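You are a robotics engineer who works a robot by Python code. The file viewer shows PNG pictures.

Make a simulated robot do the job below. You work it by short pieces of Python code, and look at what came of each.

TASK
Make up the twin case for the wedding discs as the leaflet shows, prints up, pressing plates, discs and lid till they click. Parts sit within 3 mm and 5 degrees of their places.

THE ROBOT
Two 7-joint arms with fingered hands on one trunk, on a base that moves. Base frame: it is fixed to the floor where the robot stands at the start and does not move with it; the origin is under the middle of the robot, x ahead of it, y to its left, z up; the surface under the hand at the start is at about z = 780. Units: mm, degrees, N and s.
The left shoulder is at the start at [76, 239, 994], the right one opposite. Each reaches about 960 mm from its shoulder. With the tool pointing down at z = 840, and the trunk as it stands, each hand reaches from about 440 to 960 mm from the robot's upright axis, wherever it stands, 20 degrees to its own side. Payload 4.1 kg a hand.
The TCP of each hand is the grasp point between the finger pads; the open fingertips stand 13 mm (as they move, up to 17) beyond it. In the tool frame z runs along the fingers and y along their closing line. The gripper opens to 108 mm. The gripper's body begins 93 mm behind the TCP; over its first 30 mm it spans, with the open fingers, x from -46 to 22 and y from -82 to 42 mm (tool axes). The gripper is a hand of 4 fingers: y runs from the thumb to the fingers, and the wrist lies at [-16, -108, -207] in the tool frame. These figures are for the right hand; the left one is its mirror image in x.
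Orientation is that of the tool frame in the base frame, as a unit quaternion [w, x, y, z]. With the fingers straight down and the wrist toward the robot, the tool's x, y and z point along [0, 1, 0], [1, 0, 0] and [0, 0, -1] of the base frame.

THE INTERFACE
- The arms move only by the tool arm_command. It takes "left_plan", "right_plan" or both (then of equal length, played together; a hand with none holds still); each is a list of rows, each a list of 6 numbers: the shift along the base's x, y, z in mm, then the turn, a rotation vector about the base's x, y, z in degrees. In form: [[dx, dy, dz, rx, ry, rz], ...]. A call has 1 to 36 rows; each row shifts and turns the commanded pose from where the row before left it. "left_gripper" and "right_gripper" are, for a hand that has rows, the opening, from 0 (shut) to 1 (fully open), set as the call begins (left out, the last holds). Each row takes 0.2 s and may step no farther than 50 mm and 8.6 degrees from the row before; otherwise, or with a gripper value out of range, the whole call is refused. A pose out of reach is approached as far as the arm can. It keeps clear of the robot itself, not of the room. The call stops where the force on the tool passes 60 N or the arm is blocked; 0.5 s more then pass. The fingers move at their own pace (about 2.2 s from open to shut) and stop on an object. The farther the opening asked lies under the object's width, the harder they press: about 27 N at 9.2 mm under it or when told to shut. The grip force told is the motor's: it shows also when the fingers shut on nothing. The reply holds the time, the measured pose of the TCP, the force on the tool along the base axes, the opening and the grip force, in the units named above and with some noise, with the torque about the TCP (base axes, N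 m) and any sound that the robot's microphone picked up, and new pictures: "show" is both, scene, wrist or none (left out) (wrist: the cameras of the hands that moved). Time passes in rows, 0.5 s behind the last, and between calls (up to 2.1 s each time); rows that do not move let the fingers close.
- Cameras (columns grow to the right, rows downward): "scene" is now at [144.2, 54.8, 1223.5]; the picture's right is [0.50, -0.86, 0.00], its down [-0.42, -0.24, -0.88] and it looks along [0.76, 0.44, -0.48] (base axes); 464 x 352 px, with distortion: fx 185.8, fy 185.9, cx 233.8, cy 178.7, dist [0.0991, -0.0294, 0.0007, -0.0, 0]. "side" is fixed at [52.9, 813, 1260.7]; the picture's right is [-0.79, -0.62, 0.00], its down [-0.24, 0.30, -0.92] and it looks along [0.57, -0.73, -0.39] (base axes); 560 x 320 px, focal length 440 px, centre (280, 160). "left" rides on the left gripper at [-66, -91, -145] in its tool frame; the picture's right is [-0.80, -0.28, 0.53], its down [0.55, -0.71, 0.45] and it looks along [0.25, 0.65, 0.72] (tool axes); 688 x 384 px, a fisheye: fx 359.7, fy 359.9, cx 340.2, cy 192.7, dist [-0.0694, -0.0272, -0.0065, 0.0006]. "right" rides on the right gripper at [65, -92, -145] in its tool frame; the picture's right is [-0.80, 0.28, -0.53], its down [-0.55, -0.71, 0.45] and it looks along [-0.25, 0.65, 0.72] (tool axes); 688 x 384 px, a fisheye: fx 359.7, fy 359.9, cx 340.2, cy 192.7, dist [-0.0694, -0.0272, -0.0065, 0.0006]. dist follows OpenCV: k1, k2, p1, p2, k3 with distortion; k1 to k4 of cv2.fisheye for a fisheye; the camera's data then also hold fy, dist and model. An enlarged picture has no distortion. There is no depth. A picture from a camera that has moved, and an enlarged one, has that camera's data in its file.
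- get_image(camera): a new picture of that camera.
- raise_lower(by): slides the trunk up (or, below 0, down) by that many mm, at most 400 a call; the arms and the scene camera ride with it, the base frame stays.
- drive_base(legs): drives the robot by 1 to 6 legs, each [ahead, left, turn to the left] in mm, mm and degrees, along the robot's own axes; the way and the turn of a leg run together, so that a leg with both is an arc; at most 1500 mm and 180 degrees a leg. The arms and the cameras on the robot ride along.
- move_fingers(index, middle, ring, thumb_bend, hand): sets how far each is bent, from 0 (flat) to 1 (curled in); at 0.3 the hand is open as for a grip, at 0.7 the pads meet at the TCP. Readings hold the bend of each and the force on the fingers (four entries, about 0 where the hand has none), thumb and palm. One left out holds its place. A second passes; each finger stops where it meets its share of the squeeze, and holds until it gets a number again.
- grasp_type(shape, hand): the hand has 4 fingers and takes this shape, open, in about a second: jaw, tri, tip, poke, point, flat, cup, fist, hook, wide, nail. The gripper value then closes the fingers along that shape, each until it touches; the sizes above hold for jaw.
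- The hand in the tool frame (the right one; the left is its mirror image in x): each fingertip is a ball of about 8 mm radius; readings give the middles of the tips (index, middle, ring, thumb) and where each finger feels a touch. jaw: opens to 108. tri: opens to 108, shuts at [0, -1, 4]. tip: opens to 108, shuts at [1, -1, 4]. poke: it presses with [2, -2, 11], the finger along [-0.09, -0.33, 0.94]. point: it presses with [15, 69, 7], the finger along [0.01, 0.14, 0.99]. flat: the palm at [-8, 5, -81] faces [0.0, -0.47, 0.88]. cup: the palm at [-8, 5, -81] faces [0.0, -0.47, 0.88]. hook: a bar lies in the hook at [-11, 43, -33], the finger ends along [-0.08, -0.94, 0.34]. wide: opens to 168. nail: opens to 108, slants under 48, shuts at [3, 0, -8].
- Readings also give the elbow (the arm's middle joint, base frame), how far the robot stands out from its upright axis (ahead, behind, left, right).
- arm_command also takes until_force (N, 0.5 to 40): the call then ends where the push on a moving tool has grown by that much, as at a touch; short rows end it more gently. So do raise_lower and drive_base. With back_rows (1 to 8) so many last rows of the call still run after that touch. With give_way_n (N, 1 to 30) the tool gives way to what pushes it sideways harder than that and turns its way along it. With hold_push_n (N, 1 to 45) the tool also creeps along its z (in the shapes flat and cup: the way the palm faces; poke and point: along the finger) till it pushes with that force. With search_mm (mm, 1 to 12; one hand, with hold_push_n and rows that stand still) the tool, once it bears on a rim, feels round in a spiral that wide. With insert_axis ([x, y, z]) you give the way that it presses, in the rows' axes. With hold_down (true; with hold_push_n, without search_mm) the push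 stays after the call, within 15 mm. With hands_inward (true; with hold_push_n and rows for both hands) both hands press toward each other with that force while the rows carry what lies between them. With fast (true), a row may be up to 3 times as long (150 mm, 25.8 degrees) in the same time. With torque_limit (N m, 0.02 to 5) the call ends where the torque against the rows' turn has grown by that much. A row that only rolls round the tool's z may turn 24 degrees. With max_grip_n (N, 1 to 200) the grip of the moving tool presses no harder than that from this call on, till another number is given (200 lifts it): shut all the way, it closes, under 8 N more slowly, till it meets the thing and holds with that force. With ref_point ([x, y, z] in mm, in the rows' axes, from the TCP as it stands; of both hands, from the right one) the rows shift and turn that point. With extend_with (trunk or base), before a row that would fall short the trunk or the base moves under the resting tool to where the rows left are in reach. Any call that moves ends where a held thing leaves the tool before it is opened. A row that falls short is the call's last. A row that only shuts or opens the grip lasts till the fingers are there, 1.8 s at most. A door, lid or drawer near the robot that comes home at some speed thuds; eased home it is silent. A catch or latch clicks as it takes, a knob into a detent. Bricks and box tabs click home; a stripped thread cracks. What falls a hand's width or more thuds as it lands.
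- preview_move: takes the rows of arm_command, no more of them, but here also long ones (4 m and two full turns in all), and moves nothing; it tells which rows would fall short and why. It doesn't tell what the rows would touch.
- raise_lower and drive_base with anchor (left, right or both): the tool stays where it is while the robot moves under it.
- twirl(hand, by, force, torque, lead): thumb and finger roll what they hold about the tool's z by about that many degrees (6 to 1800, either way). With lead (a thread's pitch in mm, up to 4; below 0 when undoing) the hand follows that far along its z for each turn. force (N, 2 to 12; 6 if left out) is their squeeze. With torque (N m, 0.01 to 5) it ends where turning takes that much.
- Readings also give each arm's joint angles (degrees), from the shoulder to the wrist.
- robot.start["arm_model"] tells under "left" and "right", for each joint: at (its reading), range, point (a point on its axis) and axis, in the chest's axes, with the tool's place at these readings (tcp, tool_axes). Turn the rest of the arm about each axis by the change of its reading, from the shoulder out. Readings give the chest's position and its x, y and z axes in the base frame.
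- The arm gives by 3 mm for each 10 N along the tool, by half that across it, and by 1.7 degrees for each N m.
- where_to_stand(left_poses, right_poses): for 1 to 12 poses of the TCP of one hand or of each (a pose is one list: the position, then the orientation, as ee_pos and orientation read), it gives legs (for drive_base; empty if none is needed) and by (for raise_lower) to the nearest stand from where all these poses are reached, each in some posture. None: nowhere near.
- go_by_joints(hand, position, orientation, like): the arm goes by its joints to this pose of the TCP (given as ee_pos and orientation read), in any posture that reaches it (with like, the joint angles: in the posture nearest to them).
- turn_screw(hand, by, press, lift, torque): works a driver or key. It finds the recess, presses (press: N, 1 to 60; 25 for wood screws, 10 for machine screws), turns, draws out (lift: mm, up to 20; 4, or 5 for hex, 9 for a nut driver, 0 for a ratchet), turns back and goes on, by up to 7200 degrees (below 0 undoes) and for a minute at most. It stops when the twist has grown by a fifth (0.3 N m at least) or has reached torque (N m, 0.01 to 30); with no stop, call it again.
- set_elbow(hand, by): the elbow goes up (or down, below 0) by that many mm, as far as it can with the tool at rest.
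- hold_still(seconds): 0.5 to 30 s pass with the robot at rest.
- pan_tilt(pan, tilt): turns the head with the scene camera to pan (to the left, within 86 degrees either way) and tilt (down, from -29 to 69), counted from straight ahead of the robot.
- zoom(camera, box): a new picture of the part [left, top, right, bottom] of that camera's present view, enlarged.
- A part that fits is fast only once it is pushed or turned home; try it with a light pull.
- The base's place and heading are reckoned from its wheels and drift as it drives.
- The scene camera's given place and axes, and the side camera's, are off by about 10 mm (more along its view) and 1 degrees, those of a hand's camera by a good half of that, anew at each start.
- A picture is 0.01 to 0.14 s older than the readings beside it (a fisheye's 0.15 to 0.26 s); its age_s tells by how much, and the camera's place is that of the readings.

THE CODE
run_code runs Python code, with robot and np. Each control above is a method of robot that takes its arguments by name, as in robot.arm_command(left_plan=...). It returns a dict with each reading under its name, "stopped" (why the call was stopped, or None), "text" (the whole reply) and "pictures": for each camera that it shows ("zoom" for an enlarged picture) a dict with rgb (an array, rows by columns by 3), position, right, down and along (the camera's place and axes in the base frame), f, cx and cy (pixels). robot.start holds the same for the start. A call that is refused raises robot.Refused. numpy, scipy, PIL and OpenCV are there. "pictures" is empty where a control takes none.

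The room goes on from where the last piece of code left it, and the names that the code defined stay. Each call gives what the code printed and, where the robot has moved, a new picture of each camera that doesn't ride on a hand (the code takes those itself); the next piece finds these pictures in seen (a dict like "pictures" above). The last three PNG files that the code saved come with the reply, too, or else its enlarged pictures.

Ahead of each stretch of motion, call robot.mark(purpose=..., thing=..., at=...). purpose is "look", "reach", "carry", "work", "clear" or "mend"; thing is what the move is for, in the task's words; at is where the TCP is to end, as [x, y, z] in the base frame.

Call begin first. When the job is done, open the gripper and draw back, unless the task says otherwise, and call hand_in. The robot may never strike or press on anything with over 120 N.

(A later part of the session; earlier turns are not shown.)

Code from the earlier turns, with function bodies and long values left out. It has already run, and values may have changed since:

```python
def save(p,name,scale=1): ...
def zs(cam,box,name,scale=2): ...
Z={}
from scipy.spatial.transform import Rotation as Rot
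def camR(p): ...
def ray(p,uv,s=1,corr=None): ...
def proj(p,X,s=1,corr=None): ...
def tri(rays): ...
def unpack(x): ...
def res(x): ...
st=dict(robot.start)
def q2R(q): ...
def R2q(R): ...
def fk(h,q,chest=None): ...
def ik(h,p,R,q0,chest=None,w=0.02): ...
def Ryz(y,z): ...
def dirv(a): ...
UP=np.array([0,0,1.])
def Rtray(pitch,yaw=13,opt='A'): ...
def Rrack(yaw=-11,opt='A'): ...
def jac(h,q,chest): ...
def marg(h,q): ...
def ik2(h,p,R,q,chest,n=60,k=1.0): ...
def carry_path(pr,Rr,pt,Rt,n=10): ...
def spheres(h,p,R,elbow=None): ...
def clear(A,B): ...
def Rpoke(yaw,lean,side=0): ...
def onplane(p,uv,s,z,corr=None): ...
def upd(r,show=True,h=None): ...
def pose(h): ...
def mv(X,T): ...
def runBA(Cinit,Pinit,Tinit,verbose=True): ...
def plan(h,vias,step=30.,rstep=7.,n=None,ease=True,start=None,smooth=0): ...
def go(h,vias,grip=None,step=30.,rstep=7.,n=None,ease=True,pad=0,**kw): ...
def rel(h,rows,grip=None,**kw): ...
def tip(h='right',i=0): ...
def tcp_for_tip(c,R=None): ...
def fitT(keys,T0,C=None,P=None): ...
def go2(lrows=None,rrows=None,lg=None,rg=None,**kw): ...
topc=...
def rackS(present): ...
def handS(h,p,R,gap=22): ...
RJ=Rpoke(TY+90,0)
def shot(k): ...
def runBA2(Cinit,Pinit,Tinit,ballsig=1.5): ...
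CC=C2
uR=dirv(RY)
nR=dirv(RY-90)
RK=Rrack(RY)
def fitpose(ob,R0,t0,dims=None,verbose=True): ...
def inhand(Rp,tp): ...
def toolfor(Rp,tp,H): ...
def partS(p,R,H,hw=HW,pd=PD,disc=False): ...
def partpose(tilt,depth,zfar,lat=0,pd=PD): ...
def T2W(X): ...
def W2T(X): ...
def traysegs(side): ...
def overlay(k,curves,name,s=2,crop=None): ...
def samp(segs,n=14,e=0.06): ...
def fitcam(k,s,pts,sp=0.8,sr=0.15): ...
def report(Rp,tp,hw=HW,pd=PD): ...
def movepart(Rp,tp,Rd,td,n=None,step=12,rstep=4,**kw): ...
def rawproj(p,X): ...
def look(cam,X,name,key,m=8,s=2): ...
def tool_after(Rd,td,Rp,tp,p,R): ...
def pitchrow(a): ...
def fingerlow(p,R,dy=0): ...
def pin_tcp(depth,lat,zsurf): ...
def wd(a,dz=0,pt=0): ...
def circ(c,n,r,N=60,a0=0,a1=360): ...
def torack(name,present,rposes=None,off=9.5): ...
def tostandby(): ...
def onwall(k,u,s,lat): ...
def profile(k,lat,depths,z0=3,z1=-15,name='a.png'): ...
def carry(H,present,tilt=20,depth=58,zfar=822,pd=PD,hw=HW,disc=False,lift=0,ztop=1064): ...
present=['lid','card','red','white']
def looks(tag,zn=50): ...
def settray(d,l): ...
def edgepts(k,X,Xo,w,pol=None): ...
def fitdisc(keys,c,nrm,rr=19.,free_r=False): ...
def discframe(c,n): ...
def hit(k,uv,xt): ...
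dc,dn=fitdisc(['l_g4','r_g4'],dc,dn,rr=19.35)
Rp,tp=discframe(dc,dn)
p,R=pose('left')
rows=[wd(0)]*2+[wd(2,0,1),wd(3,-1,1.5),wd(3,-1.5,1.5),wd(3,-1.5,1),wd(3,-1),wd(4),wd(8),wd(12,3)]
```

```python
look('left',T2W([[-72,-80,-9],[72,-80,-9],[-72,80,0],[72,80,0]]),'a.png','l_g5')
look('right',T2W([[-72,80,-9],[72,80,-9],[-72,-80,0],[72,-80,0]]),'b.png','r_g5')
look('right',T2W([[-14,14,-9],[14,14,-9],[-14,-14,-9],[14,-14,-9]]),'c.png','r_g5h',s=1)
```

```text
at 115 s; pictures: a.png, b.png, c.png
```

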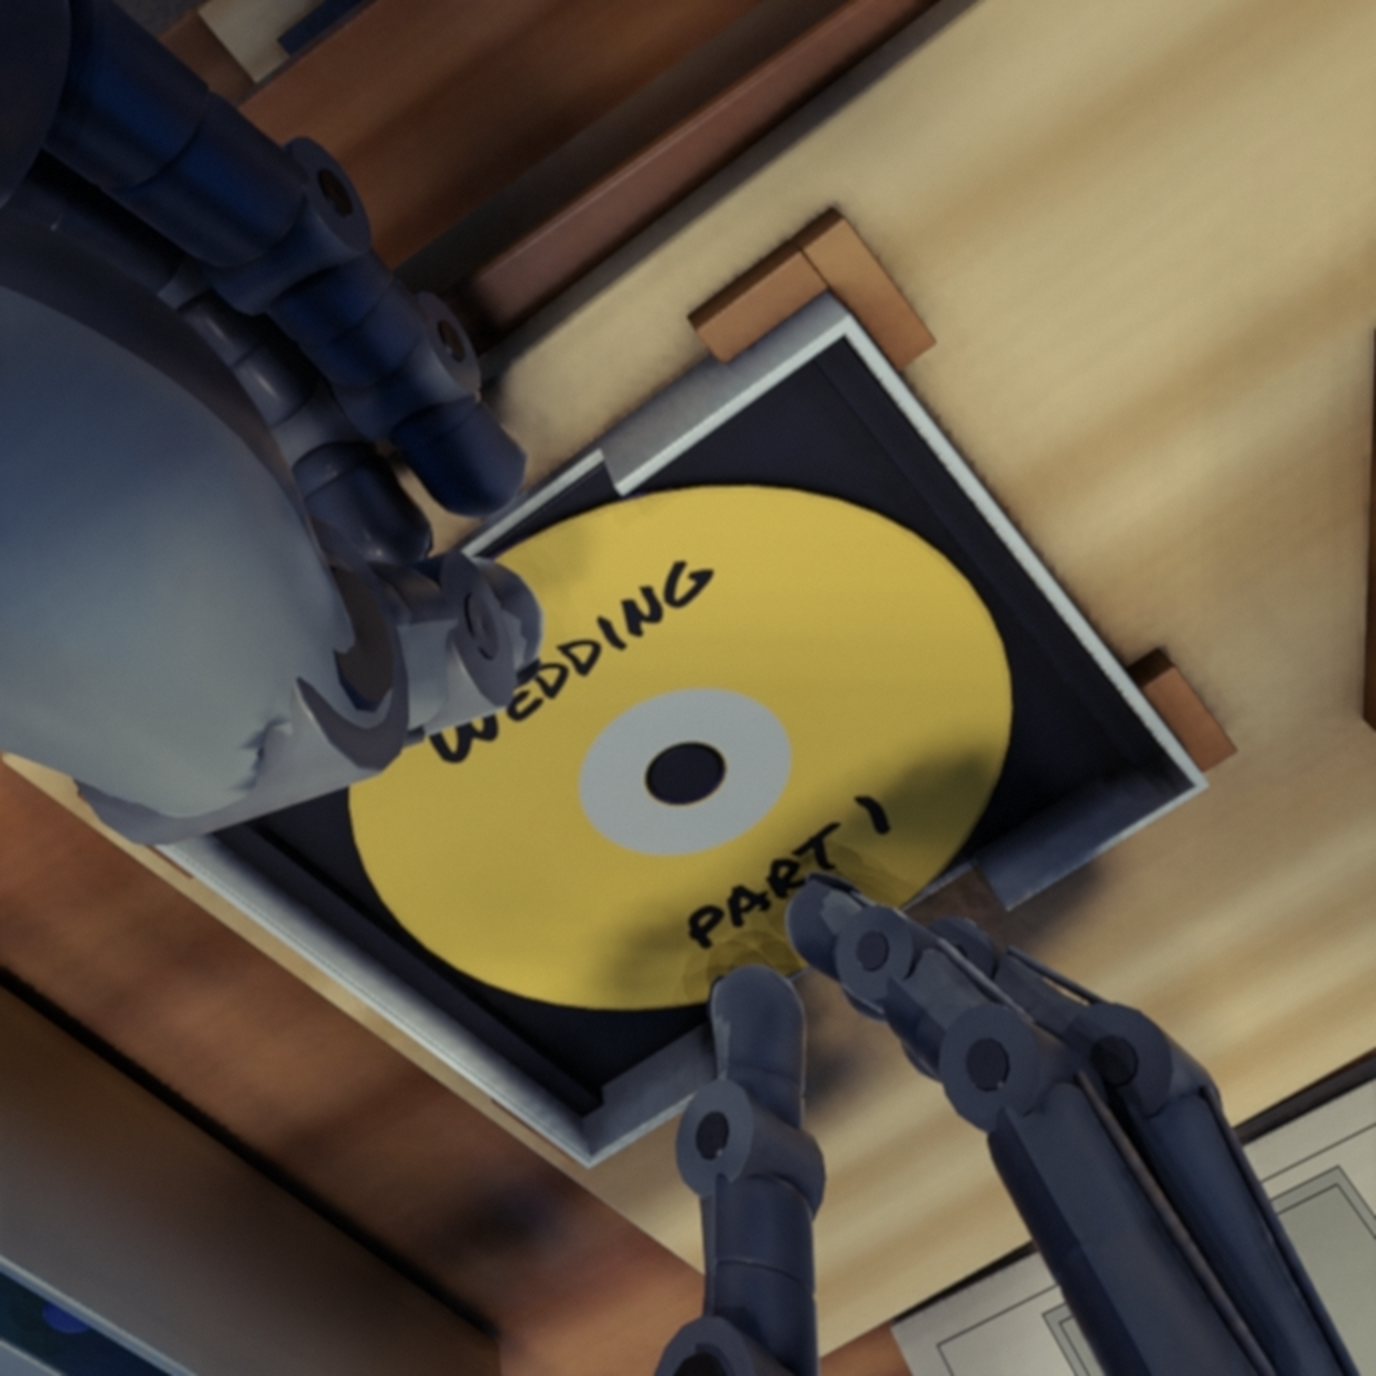

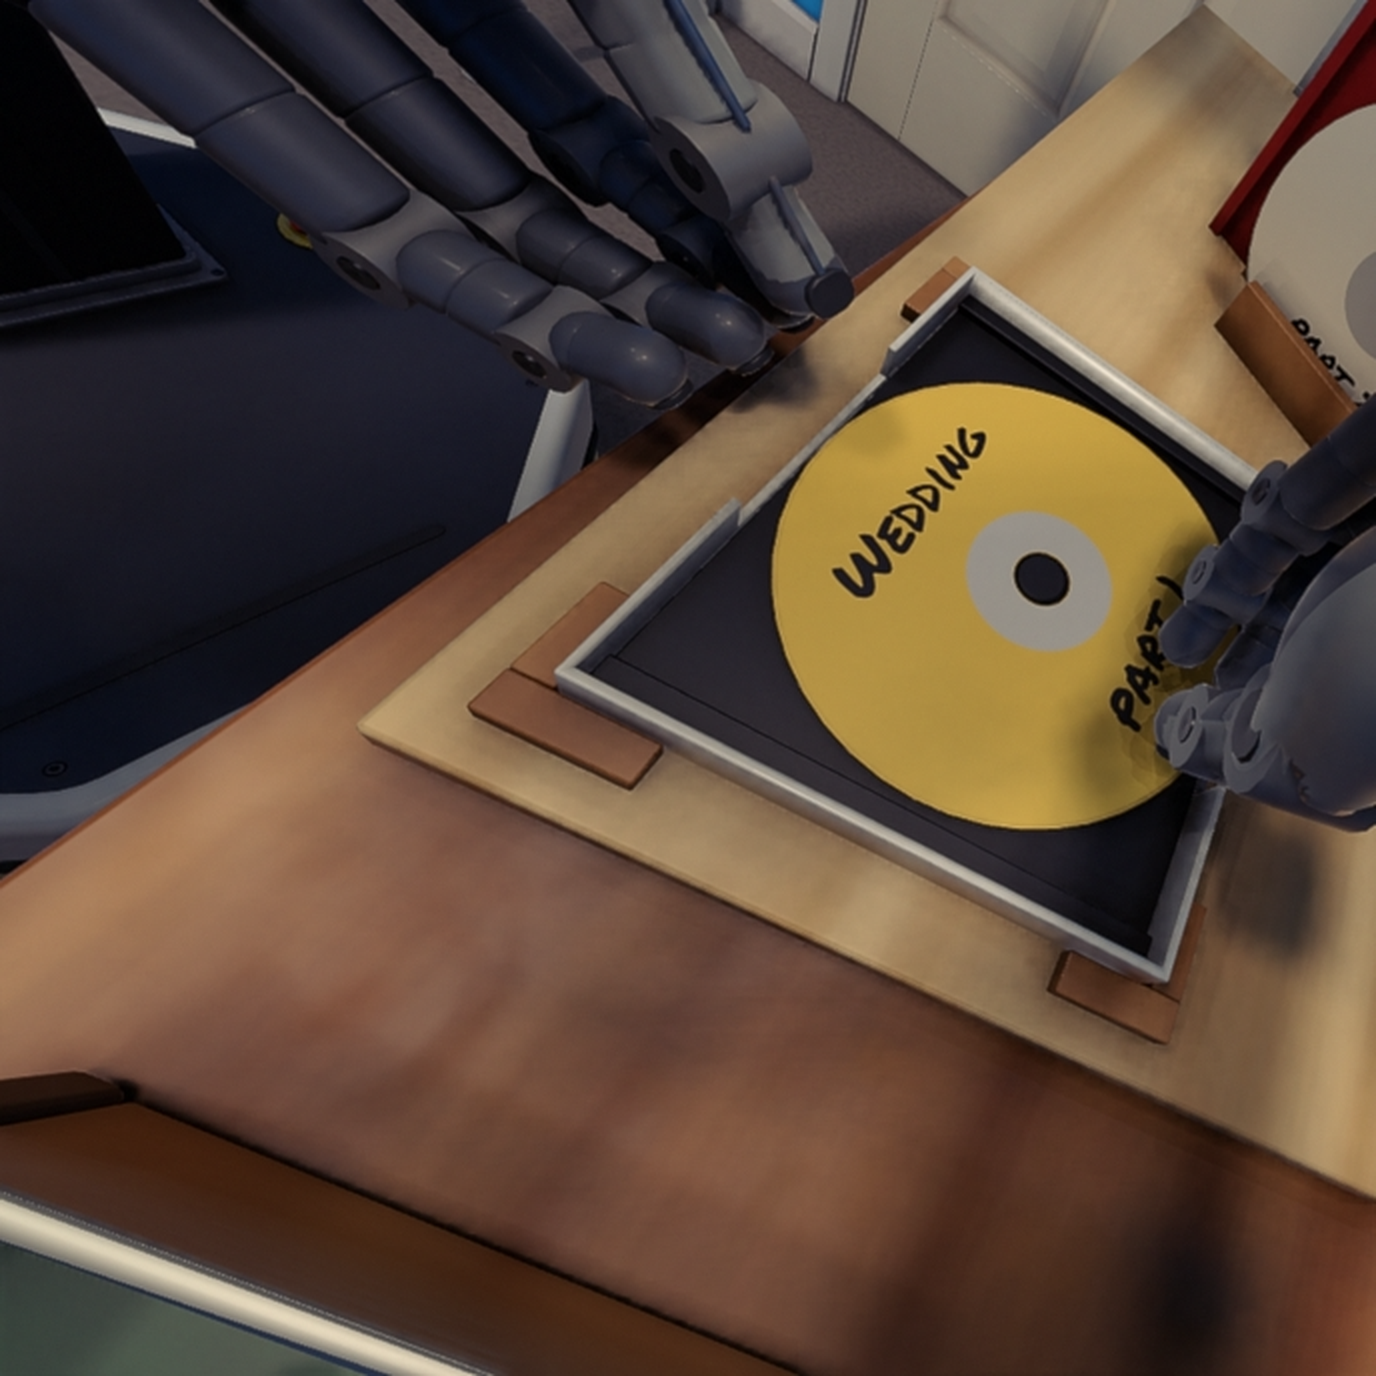

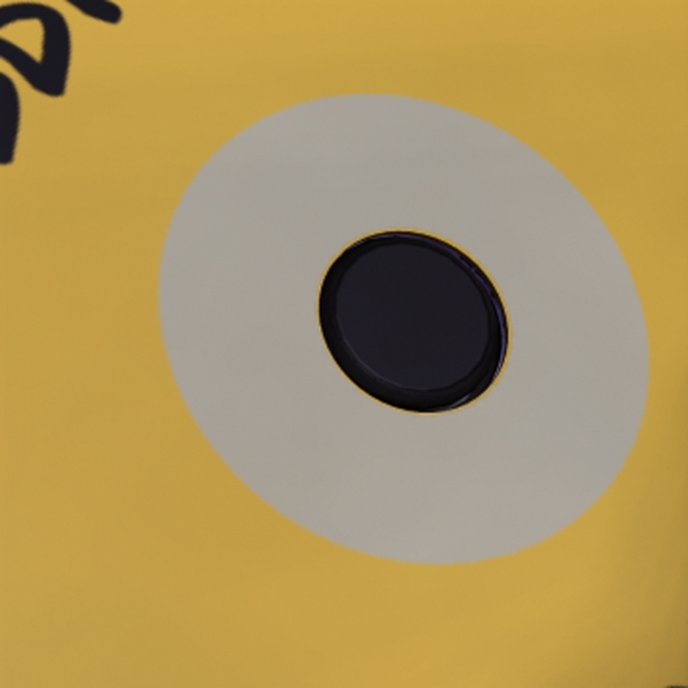

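```python
fitcam('l_g5',2,{'uNL':(846,313),'uFL':(1208,785),'uFR':(589,1168)})
fitcam('r_g5',2,{'uNR':(555,670),'uFR':(1168,981),'uNL':(974,266)})
dc,dn=fitdisc(['l_g5','r_g5'],T2W([-0.3,-0.1,-8.5]),UP.copy(),rr=19.35)
pr,_=pose('right'); pc=T2W([0.5,0,-8.5+19])
rrows,rposes=plan('right',[(pr+[0,0,9],RJ),(0.5*(pr+pc)+[0,0,9],RJ),(pc,RJ)],step=10)
print(len(rrows),present,topc)
lrows,hov,ok=torack('red',present,rposes,9.5); print(hov)
```

```text
l_g5 cam [1.57, -0.64, -0.1, 0.17, -0.01, 0.11] res [[2, 0], [0, 0], [-1, 0]]
r_g5 cam [-0.63, 0.82, -2.02, -0.05, -0.08, 0.01] res [[0, 0], [0, 0], [0, 0]]
centre [0.0, 0.08, -8.29] tilt -0.1 roll 0.0 ring 19.36 med 0.25
7 ['lid', 'card', 'red', 'white'] {'black': array([529.6, 361.7, 912.6]), 'card': array([541.2, 320. , 910.8]), 'red': array([551.8, 282.5, 911.9]), 'lid': array([507.4, 438.5, 917.7]), 'white': array([562.4, 242.6, 910.4]), 'gold': array([519.7, 402.7, 910.8])}
17 rack [143, 138, 130, 119, 107, 97, 88, 82, 76, 69, 60, 53, 46, 40, 41, 40, 26, 12]
right [106, 105, 102, 92, 83, 80, 81, 85, 91, 95, 96, 94, 93, 94, 98, 104, 103, 99]
every row is in reach
[561.2 281.2 935.9]
at 115 s; pictures: scene, side
```

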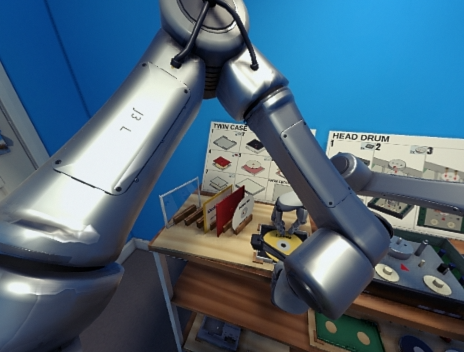

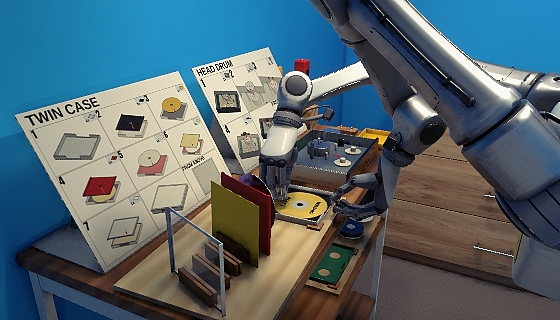

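```python
r=robot.get_image(camera='side'); print([k for k in r if k!='pictures'][:12])
if 'right_ee_pos' in r: st.update({k:v for k,v in r.items() if k not in('pictures',)}); print(r['right_ee_pos'],r['right_ft_force'])
pr,_=pose('right'); pc=T2W([0.5,0,-8.3+21])
rrows,rposes=plan('right',[(pr+[0,0,10],RJ),(0.5*(pr+pc)+[0,0,10],RJ),(pc,RJ)],step=10)
robot.mark(purpose='reach',thing='red plate',at=hov.tolist())
if ok: go2(lrows+[[0]*6],rrows,lg=0.075,rg=0.2)
print([W2T(tip('right',i)).round(1).tolist() for i in range(4)])
```

```text
['stopped', 'text', 'taken']
t 119.8 stopped: None
  left [560.8, 282.3, 934.3] F [0.8, 0.3, -0.3] gap 9.0 grip 0.1 ff [0.1, 0.0, 0.1, 0.0, 0.0, 0.1] q [123, 63, -112, 100, -85, 100, -49]
  right [550.1, 108.7, 817.2] F [0.2, 0.3, -0.1] gap 19.9 grip 0.0 ff [0.0, 0.1, 0.1, 0.0, 0.0, 0.0] q [99, 34, -98, 82, -39, 47, 118]
  > left joints allow a turn about the tool's z of: [110.0, -240.0]
  > right joints allow a turn about the tool's z of: [80.0, -120.0]
[[-7.2, -18.6, 7.3], [10.5, -19.1, 7.0], [29.0, -19.2, 11.5], [3.5, 19.5, 8.8]]
at 120 s; pictures: scene, side
```

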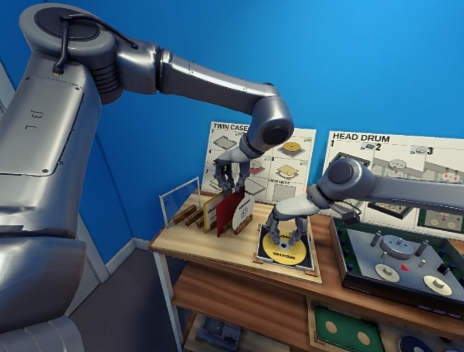

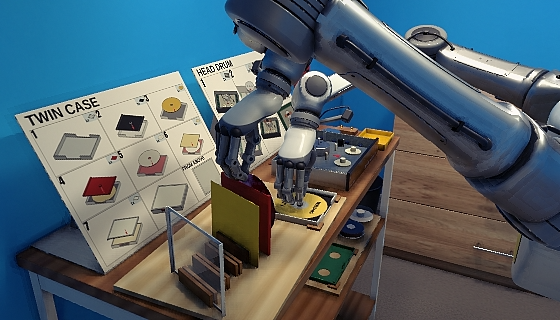

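```python
robot.mark(purpose='work',thing='gold disc',at=T2W([0.5,0,3]).tolist())
r=rel('right',[[0,0,-2.5]]*2+[[0,0,-1.5]]*12,until_force=28)
print([W2T(tip('right',i)).round(1).tolist() for i in range(4)])
```

```text
t 123.2 stopped: stopped in row 14 (right hand): the force on the tool changed by as much as was asked; the commanded pose now lies on the row's line, as far along as the tool got
  right [551.0, 108.4, 809.2] F [1.2, 0.5, 2.1] gap 20.9 grip 5.2 ff [0.1, 0.0, 0.0, 0.0, 2.7, 0.0] q [98, 34, -98, 82, -39, 46, 118]
  > right joints allow a turn about the tool's z of: [80.0, -120.0]
  > heard: snap
  > stopped in row 14 (right hand): the force on the tool changed by as much as was asked; the commanded pose now lies on the row's line, as far along as the tool got
[[-5.6, -15.4, 0.6], [12.6, -15.6, -0.0], [29.7, -18.6, 3.4], [2.4, 14.1, 1.4]]
at 123 s; pictures: scene, side
```

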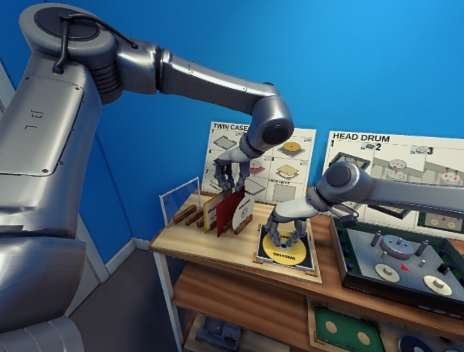

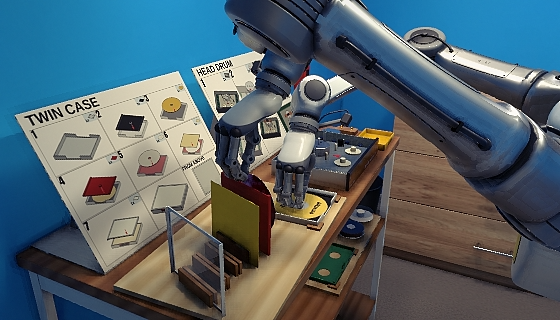

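```python
look('right',T2W([[-72,80,-9],[72,80,-9],[-72,-80,0],[72,-80,0]]),'b.png','r_g6')
X=[topc['red']+a*uR+b*nR+[0,0,c] for a in(-75,75) for b in(-45,45) for c in (0,-30)]
look('left',np.array(X),'a.png','l_r0')
print(uR,nR)
```

```text
[ 1.  -0.1  0. ] [-0.1 -1.   0. ]
at 123 s; pictures: b.png, a.png
```

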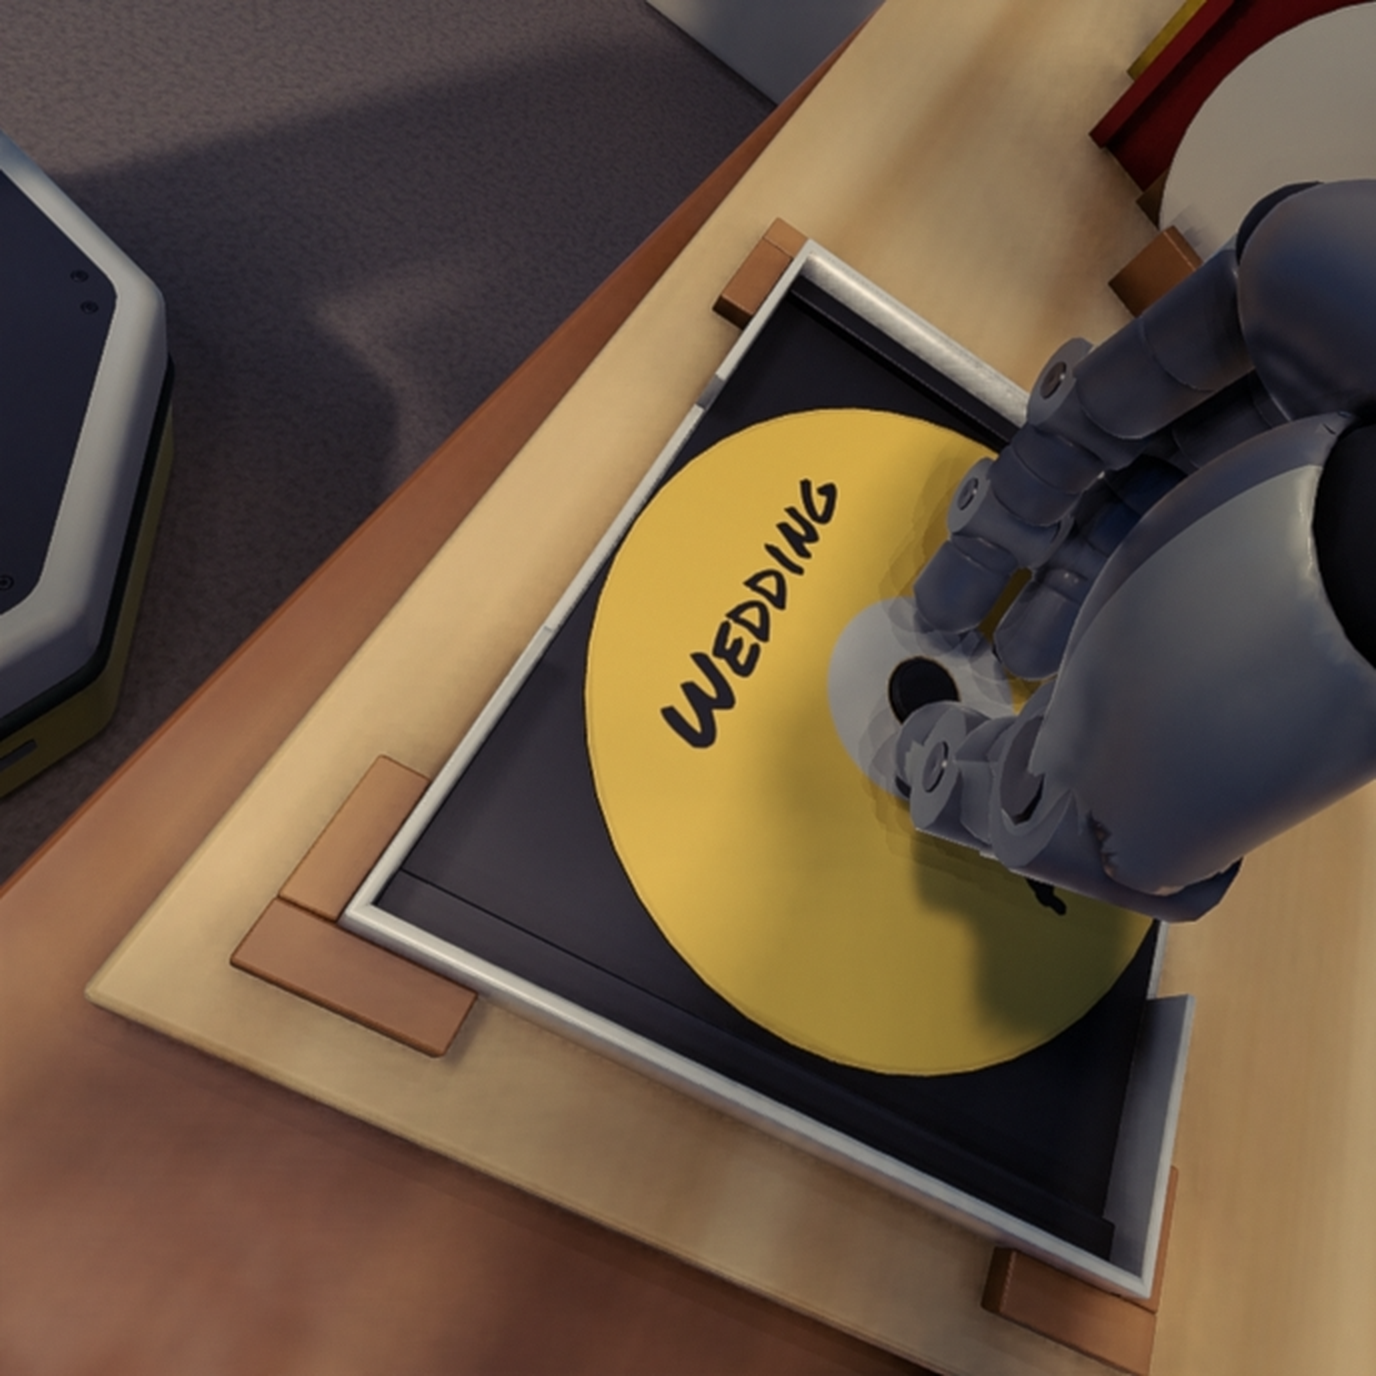

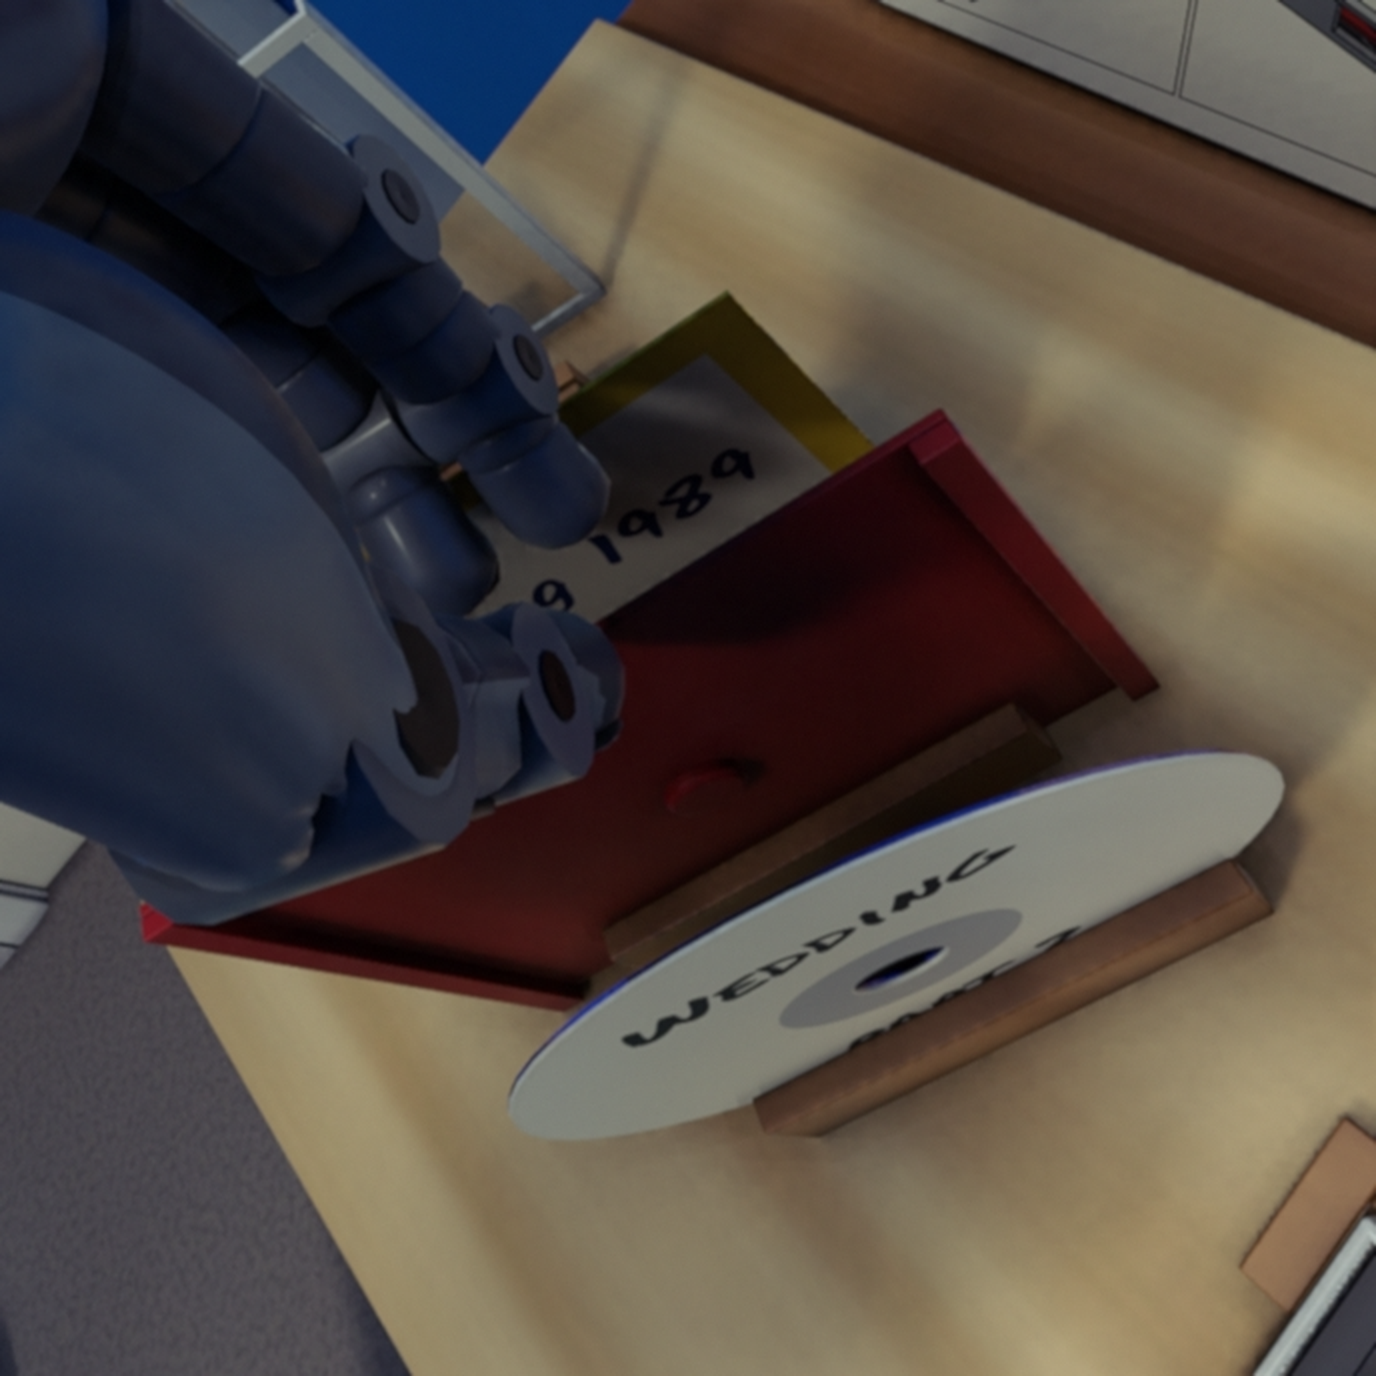

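```python
fitcam('r_g6',2,{'uNR':(341,917),'uFR':(1150,1301),'uNL':(809,239)})
dc,dn=fitdisc(['r_g6'],T2W([-0.3,-0.1,-9.5]),UP.copy(),rr=19.35)
k='l_r0'; cc=CC['l']+np.array([1.0,-0.5,0.2,0.1,0,0])*0
for zt in (910.5,911.5,912.5):
    a=onplane(Z[k],(941,408),2,zt,cc); b=onplane(Z[k],(140,903),2,zt,cc); a2=onplane(Z[k],(959,438),2,zt,cc); b2=onplane(Z[k],(147,942),2,zt,cc)
    print(zt,'back',a,b,'len',np.linalg.norm(a-b).round(1),'mid',(a+b)/2,'yaw',np.degrees(np.arctan2(*(a-b)[[1,0]])).round(1),'rib',((a2-a)@nR).round(1),((b2-b)@nR).round(1))
c=onplane(Z[k],(727,292),2,911.3,cc); print('card corner',c,(c-topc['card'])@uR,(c-topc['card'])@nR)
print('bottom',onplane(Z[k],(1159,687),2,790.6,cc))
p,R=pose('left'); print(p,[(p+R@np.array(t)).round(1).tolist() for t in st['left_fingertips']],st['left_fingertips'])
```

```text
r_g6 cam [-1.21, -0.64, 0.06, -0.0, -0.05, 0.15] res [[1, -1], [0, 1], [-1, 0]]
centre [-0.17, -0.53, -9.74] tilt -0.0 roll 0.1 ring 19.35 med 0.23
910.5 back [618.5 275.2 910.5] [480.3 295.8 910.5] len 139.6 mid [549.4 285.5 910.5] yaw -8.4 rib 4.9 6.1
911.5 back [618.4 274.7 911.5] [481.1 295.1 911.5] len 138.8 mid [549.8 284.9 911.5] yaw -8.4 rib 4.8 6.1
912.5 back [618.4 274.1 912.5] [481.9 294.4 912.5] len 137.9 mid [550.2 284.3 912.5] yaw -8.4 rib 4.8 6.0
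card corner [607.2 311.1 911.3] 66.5464130984676 -0.5174939407666815
bottom [617.4 269.1 790.6]
[560.7 282.3 934.5] [[570.3, 292.9, 930.0], [553.2, 294.5, 930.9], [535.6, 297.4, 933.9], [558.9, 270.8, 931.2]] [[-7.9, 11.9, 4.6], [9.2, 10.9, 3.6], [27.1, 11.2, 0.5], [0.1, -11.7, 3.2]]
at 123 s; pictures: none, as the robot has not moved
```

```python
topc['red']=np.array([550.6,282.7,912.5])
g=topc['red']+9.5*uR+0.8*nR; g[2]=904.5
p,R=pose('left')
lrows,_=plan('left',[(g+[0,0,16],RK),(g,RK)],step=9)
robot.mark(purpose='reach',thing='red plate',at=g.tolist())
r=go2(lrows,tostandby(),rg=0.05)
print(g)
```

```text
t 125.1 stopped: None
  left [562.3, 278.0, 903.6] F [1.5, -0.5, 0.5] gap 9.0 grip 0.1 ff [0.0, 0.0, 0.1, 0.1, 0.1, 0.1] q [120, 62, -113, 102, -86, 98, -46]
  right [636.3, 14.1, 867.5] F [0.1, 0.4, -0.3] gap 5.9 grip 0.0 ff [0.0, 0.0, 0.1, 0.0, 0.0, 0.0] q [98, 40, -96, 69, -34, 64, 106]
  > left joints allow a turn about the tool's z of: [110.0, -240.0]
  > right joints allow a turn about the tool's z of: [70.0, -70.0]
[559.9 280.6 904.5]
at 125 s; pictures: scene, side
```

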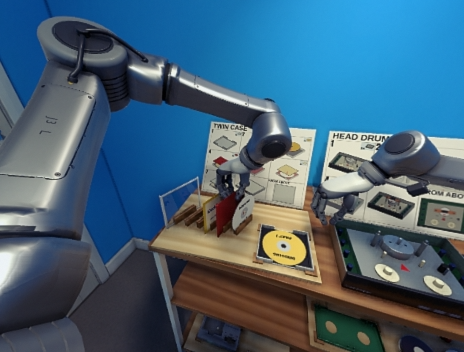

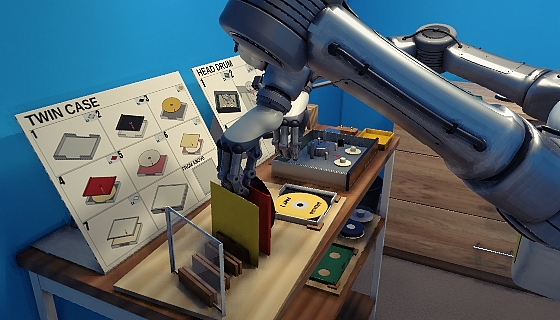

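```python
look('left',np.array(X),'a.png','l_r1')
k='l_r1'; print(Z[k]['position'])
p,R=pose('left'); print(p+R@np.array([-66,-91,-145]))
look('right',T2W([[-72,80,-9],[72,80,-9],[-72,-80,0],[72,-80,0]]),'b.png','r_g7')
```

```text
[ 615.3  179.3 1048. ]
[ 614.8  177.9 1048.1]
at 125 s; pictures: a.png, b.png
```

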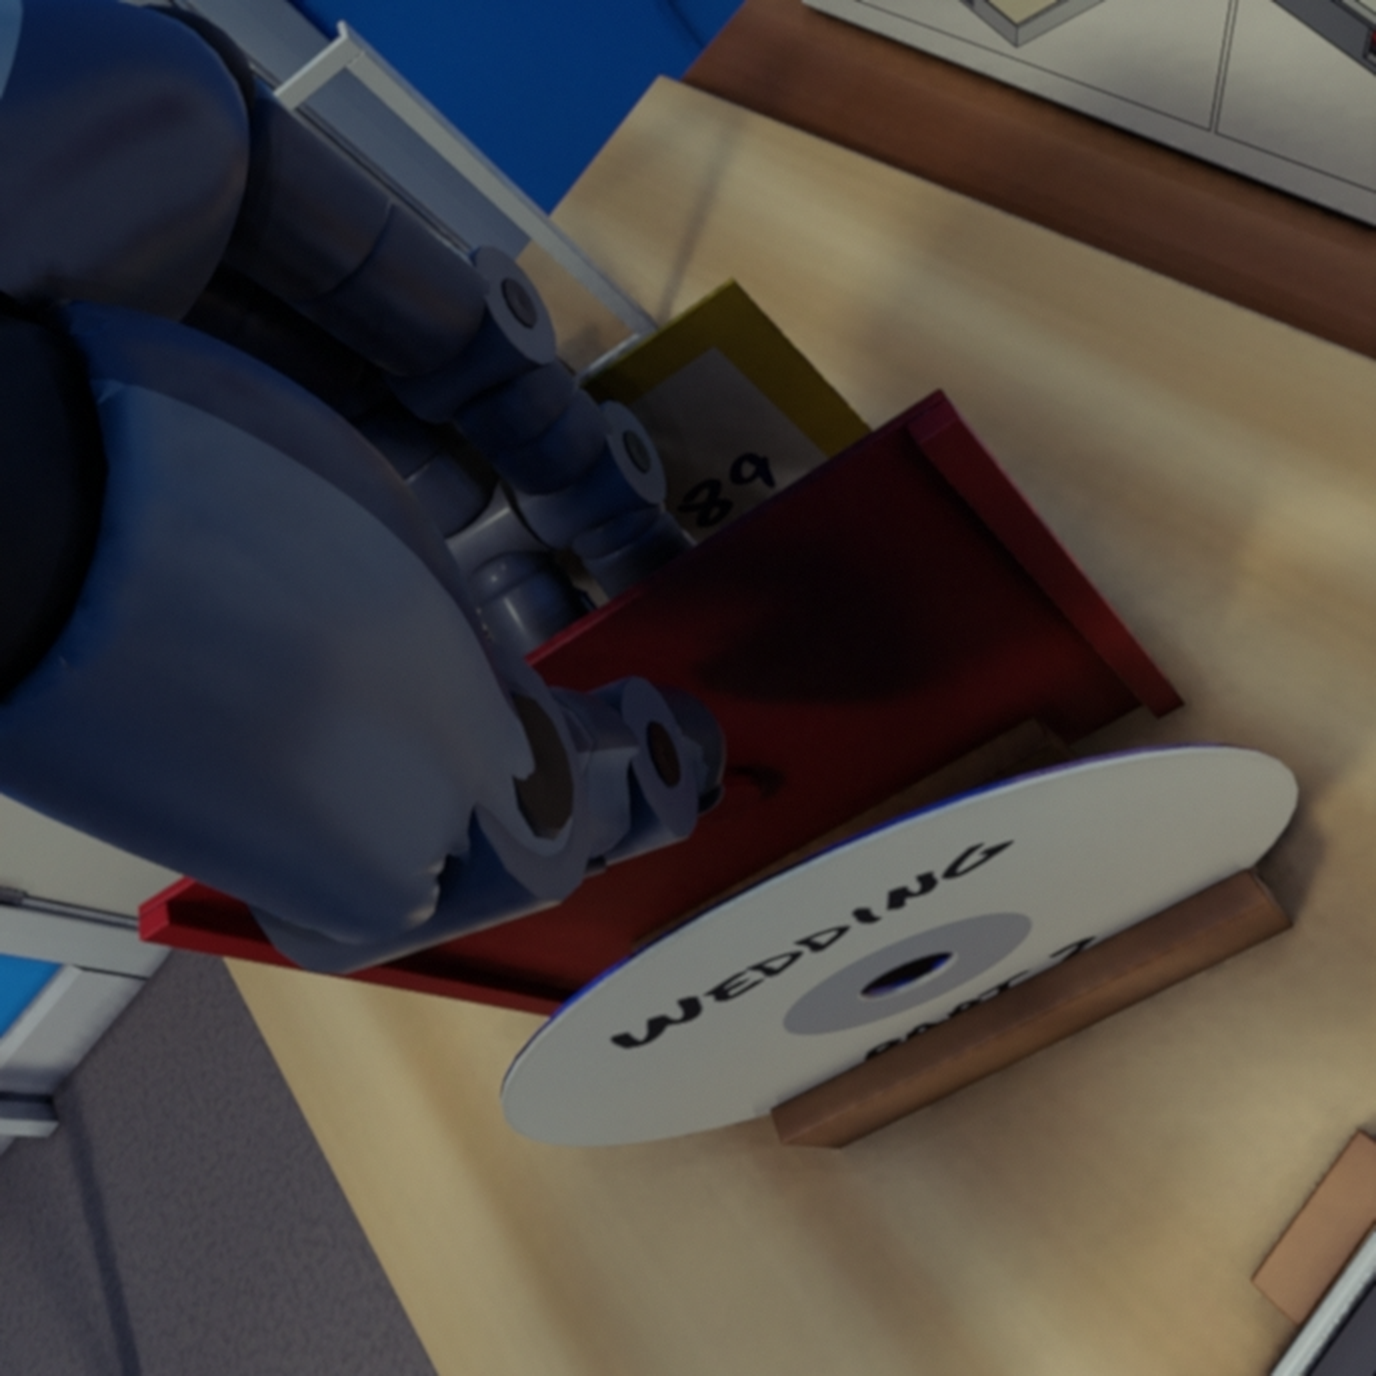

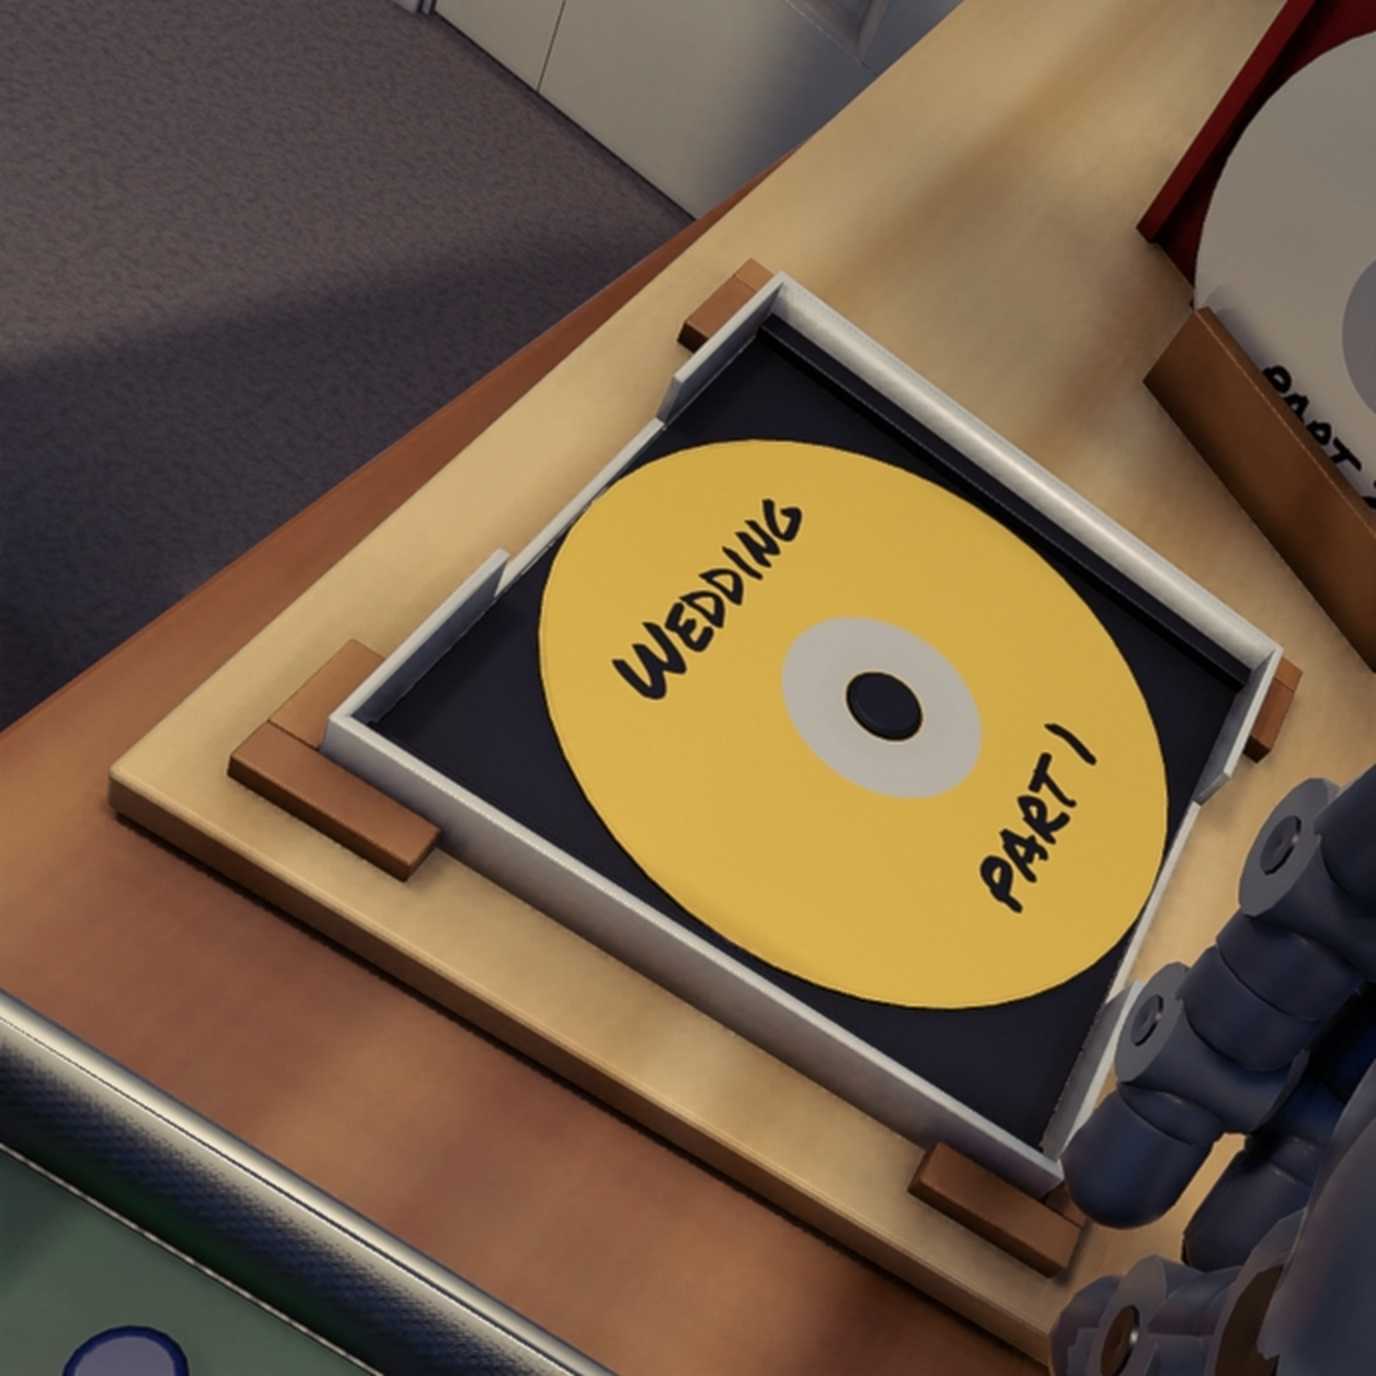

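```python
r=rel('left',[[-1.0,0.7,0],[-0.8,0.5,0],[0,0,0]],grip=0)
present=['lid','card','white']
Hn=(Rot.from_euler('xz',[1.5,-4.5],degrees=True).as_matrix(),np.array([9,-0.5,-8.5]))
rows,pe,ok=carry(Hn,present,tilt=19,depth=57,zfar=816,ztop=1060)
```

```text
t 126.2 stopped: None
  left [560.7, 279.9, 904.4] F [-0.6, -0.4, 0.6] gap 0.1 grip 17.9 ff [8.1, 4.5, 3.7, 0.0, 16.0, 0.0] q [120, 62, -113, 102, -86, 98, -46]
  > left joints allow a turn about the tool's z of: [110.0, -240.0]
18 rack [21, 14, 20, 31, 38, 46, 52, 58, 63, 66, 68, 64, 55, 46, 40, 42, 43, 43, 43]
right 15 lowest [934, 924, 909, 893, 876, 855, 831, 818] end [498.8 103.1 852.5]
every row is in reach
at 126 s; pictures: scene, side
```

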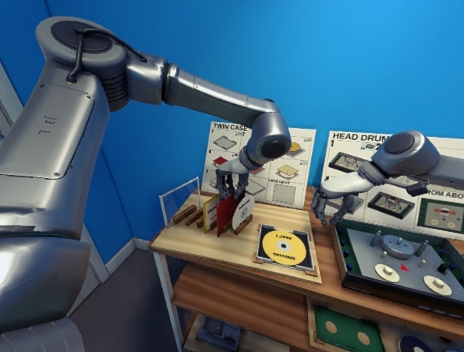

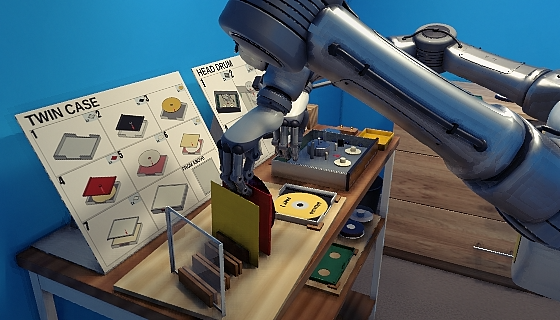

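```python
robot.mark(purpose='carry',thing='red plate',at=pe.tolist())
if ok: r=go2(rows+[[0]*6],[[0,0,0]],rg=0.05)
```

```text
t 132.4 stopped: None
  left [496.8, 102.4, 852.9] F [-0.2, 0.4, -1.2] gap 0.1 grip 17.4 ff [10.1, 3.5, 2.1, 0.0, 15.3, 0.1] q [131, 36, -116, 125, -96, 63, 125]
  right [636.9, 15.6, 866.6] F [-0.4, 0.7, -0.3] gap 5.9 grip 0.2 ff [0.1, 0.0, 0.0, 0.0, 0.1, 0.0] q [98, 40, -96, 69, -34, 63, 106]
  > left joints allow a turn about the tool's z of: [70.0, -50.0]
  > right joints allow a turn about the tool's z of: [70.0, -70.0]
at 132 s; pictures: scene, side
```

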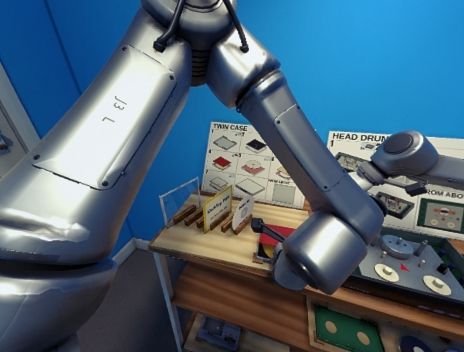

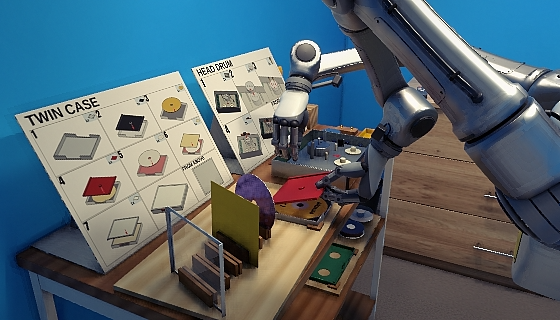

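```python
looks('r2',zn=58)
```

```text
at 132 s; pictures: a.png, b.png
```

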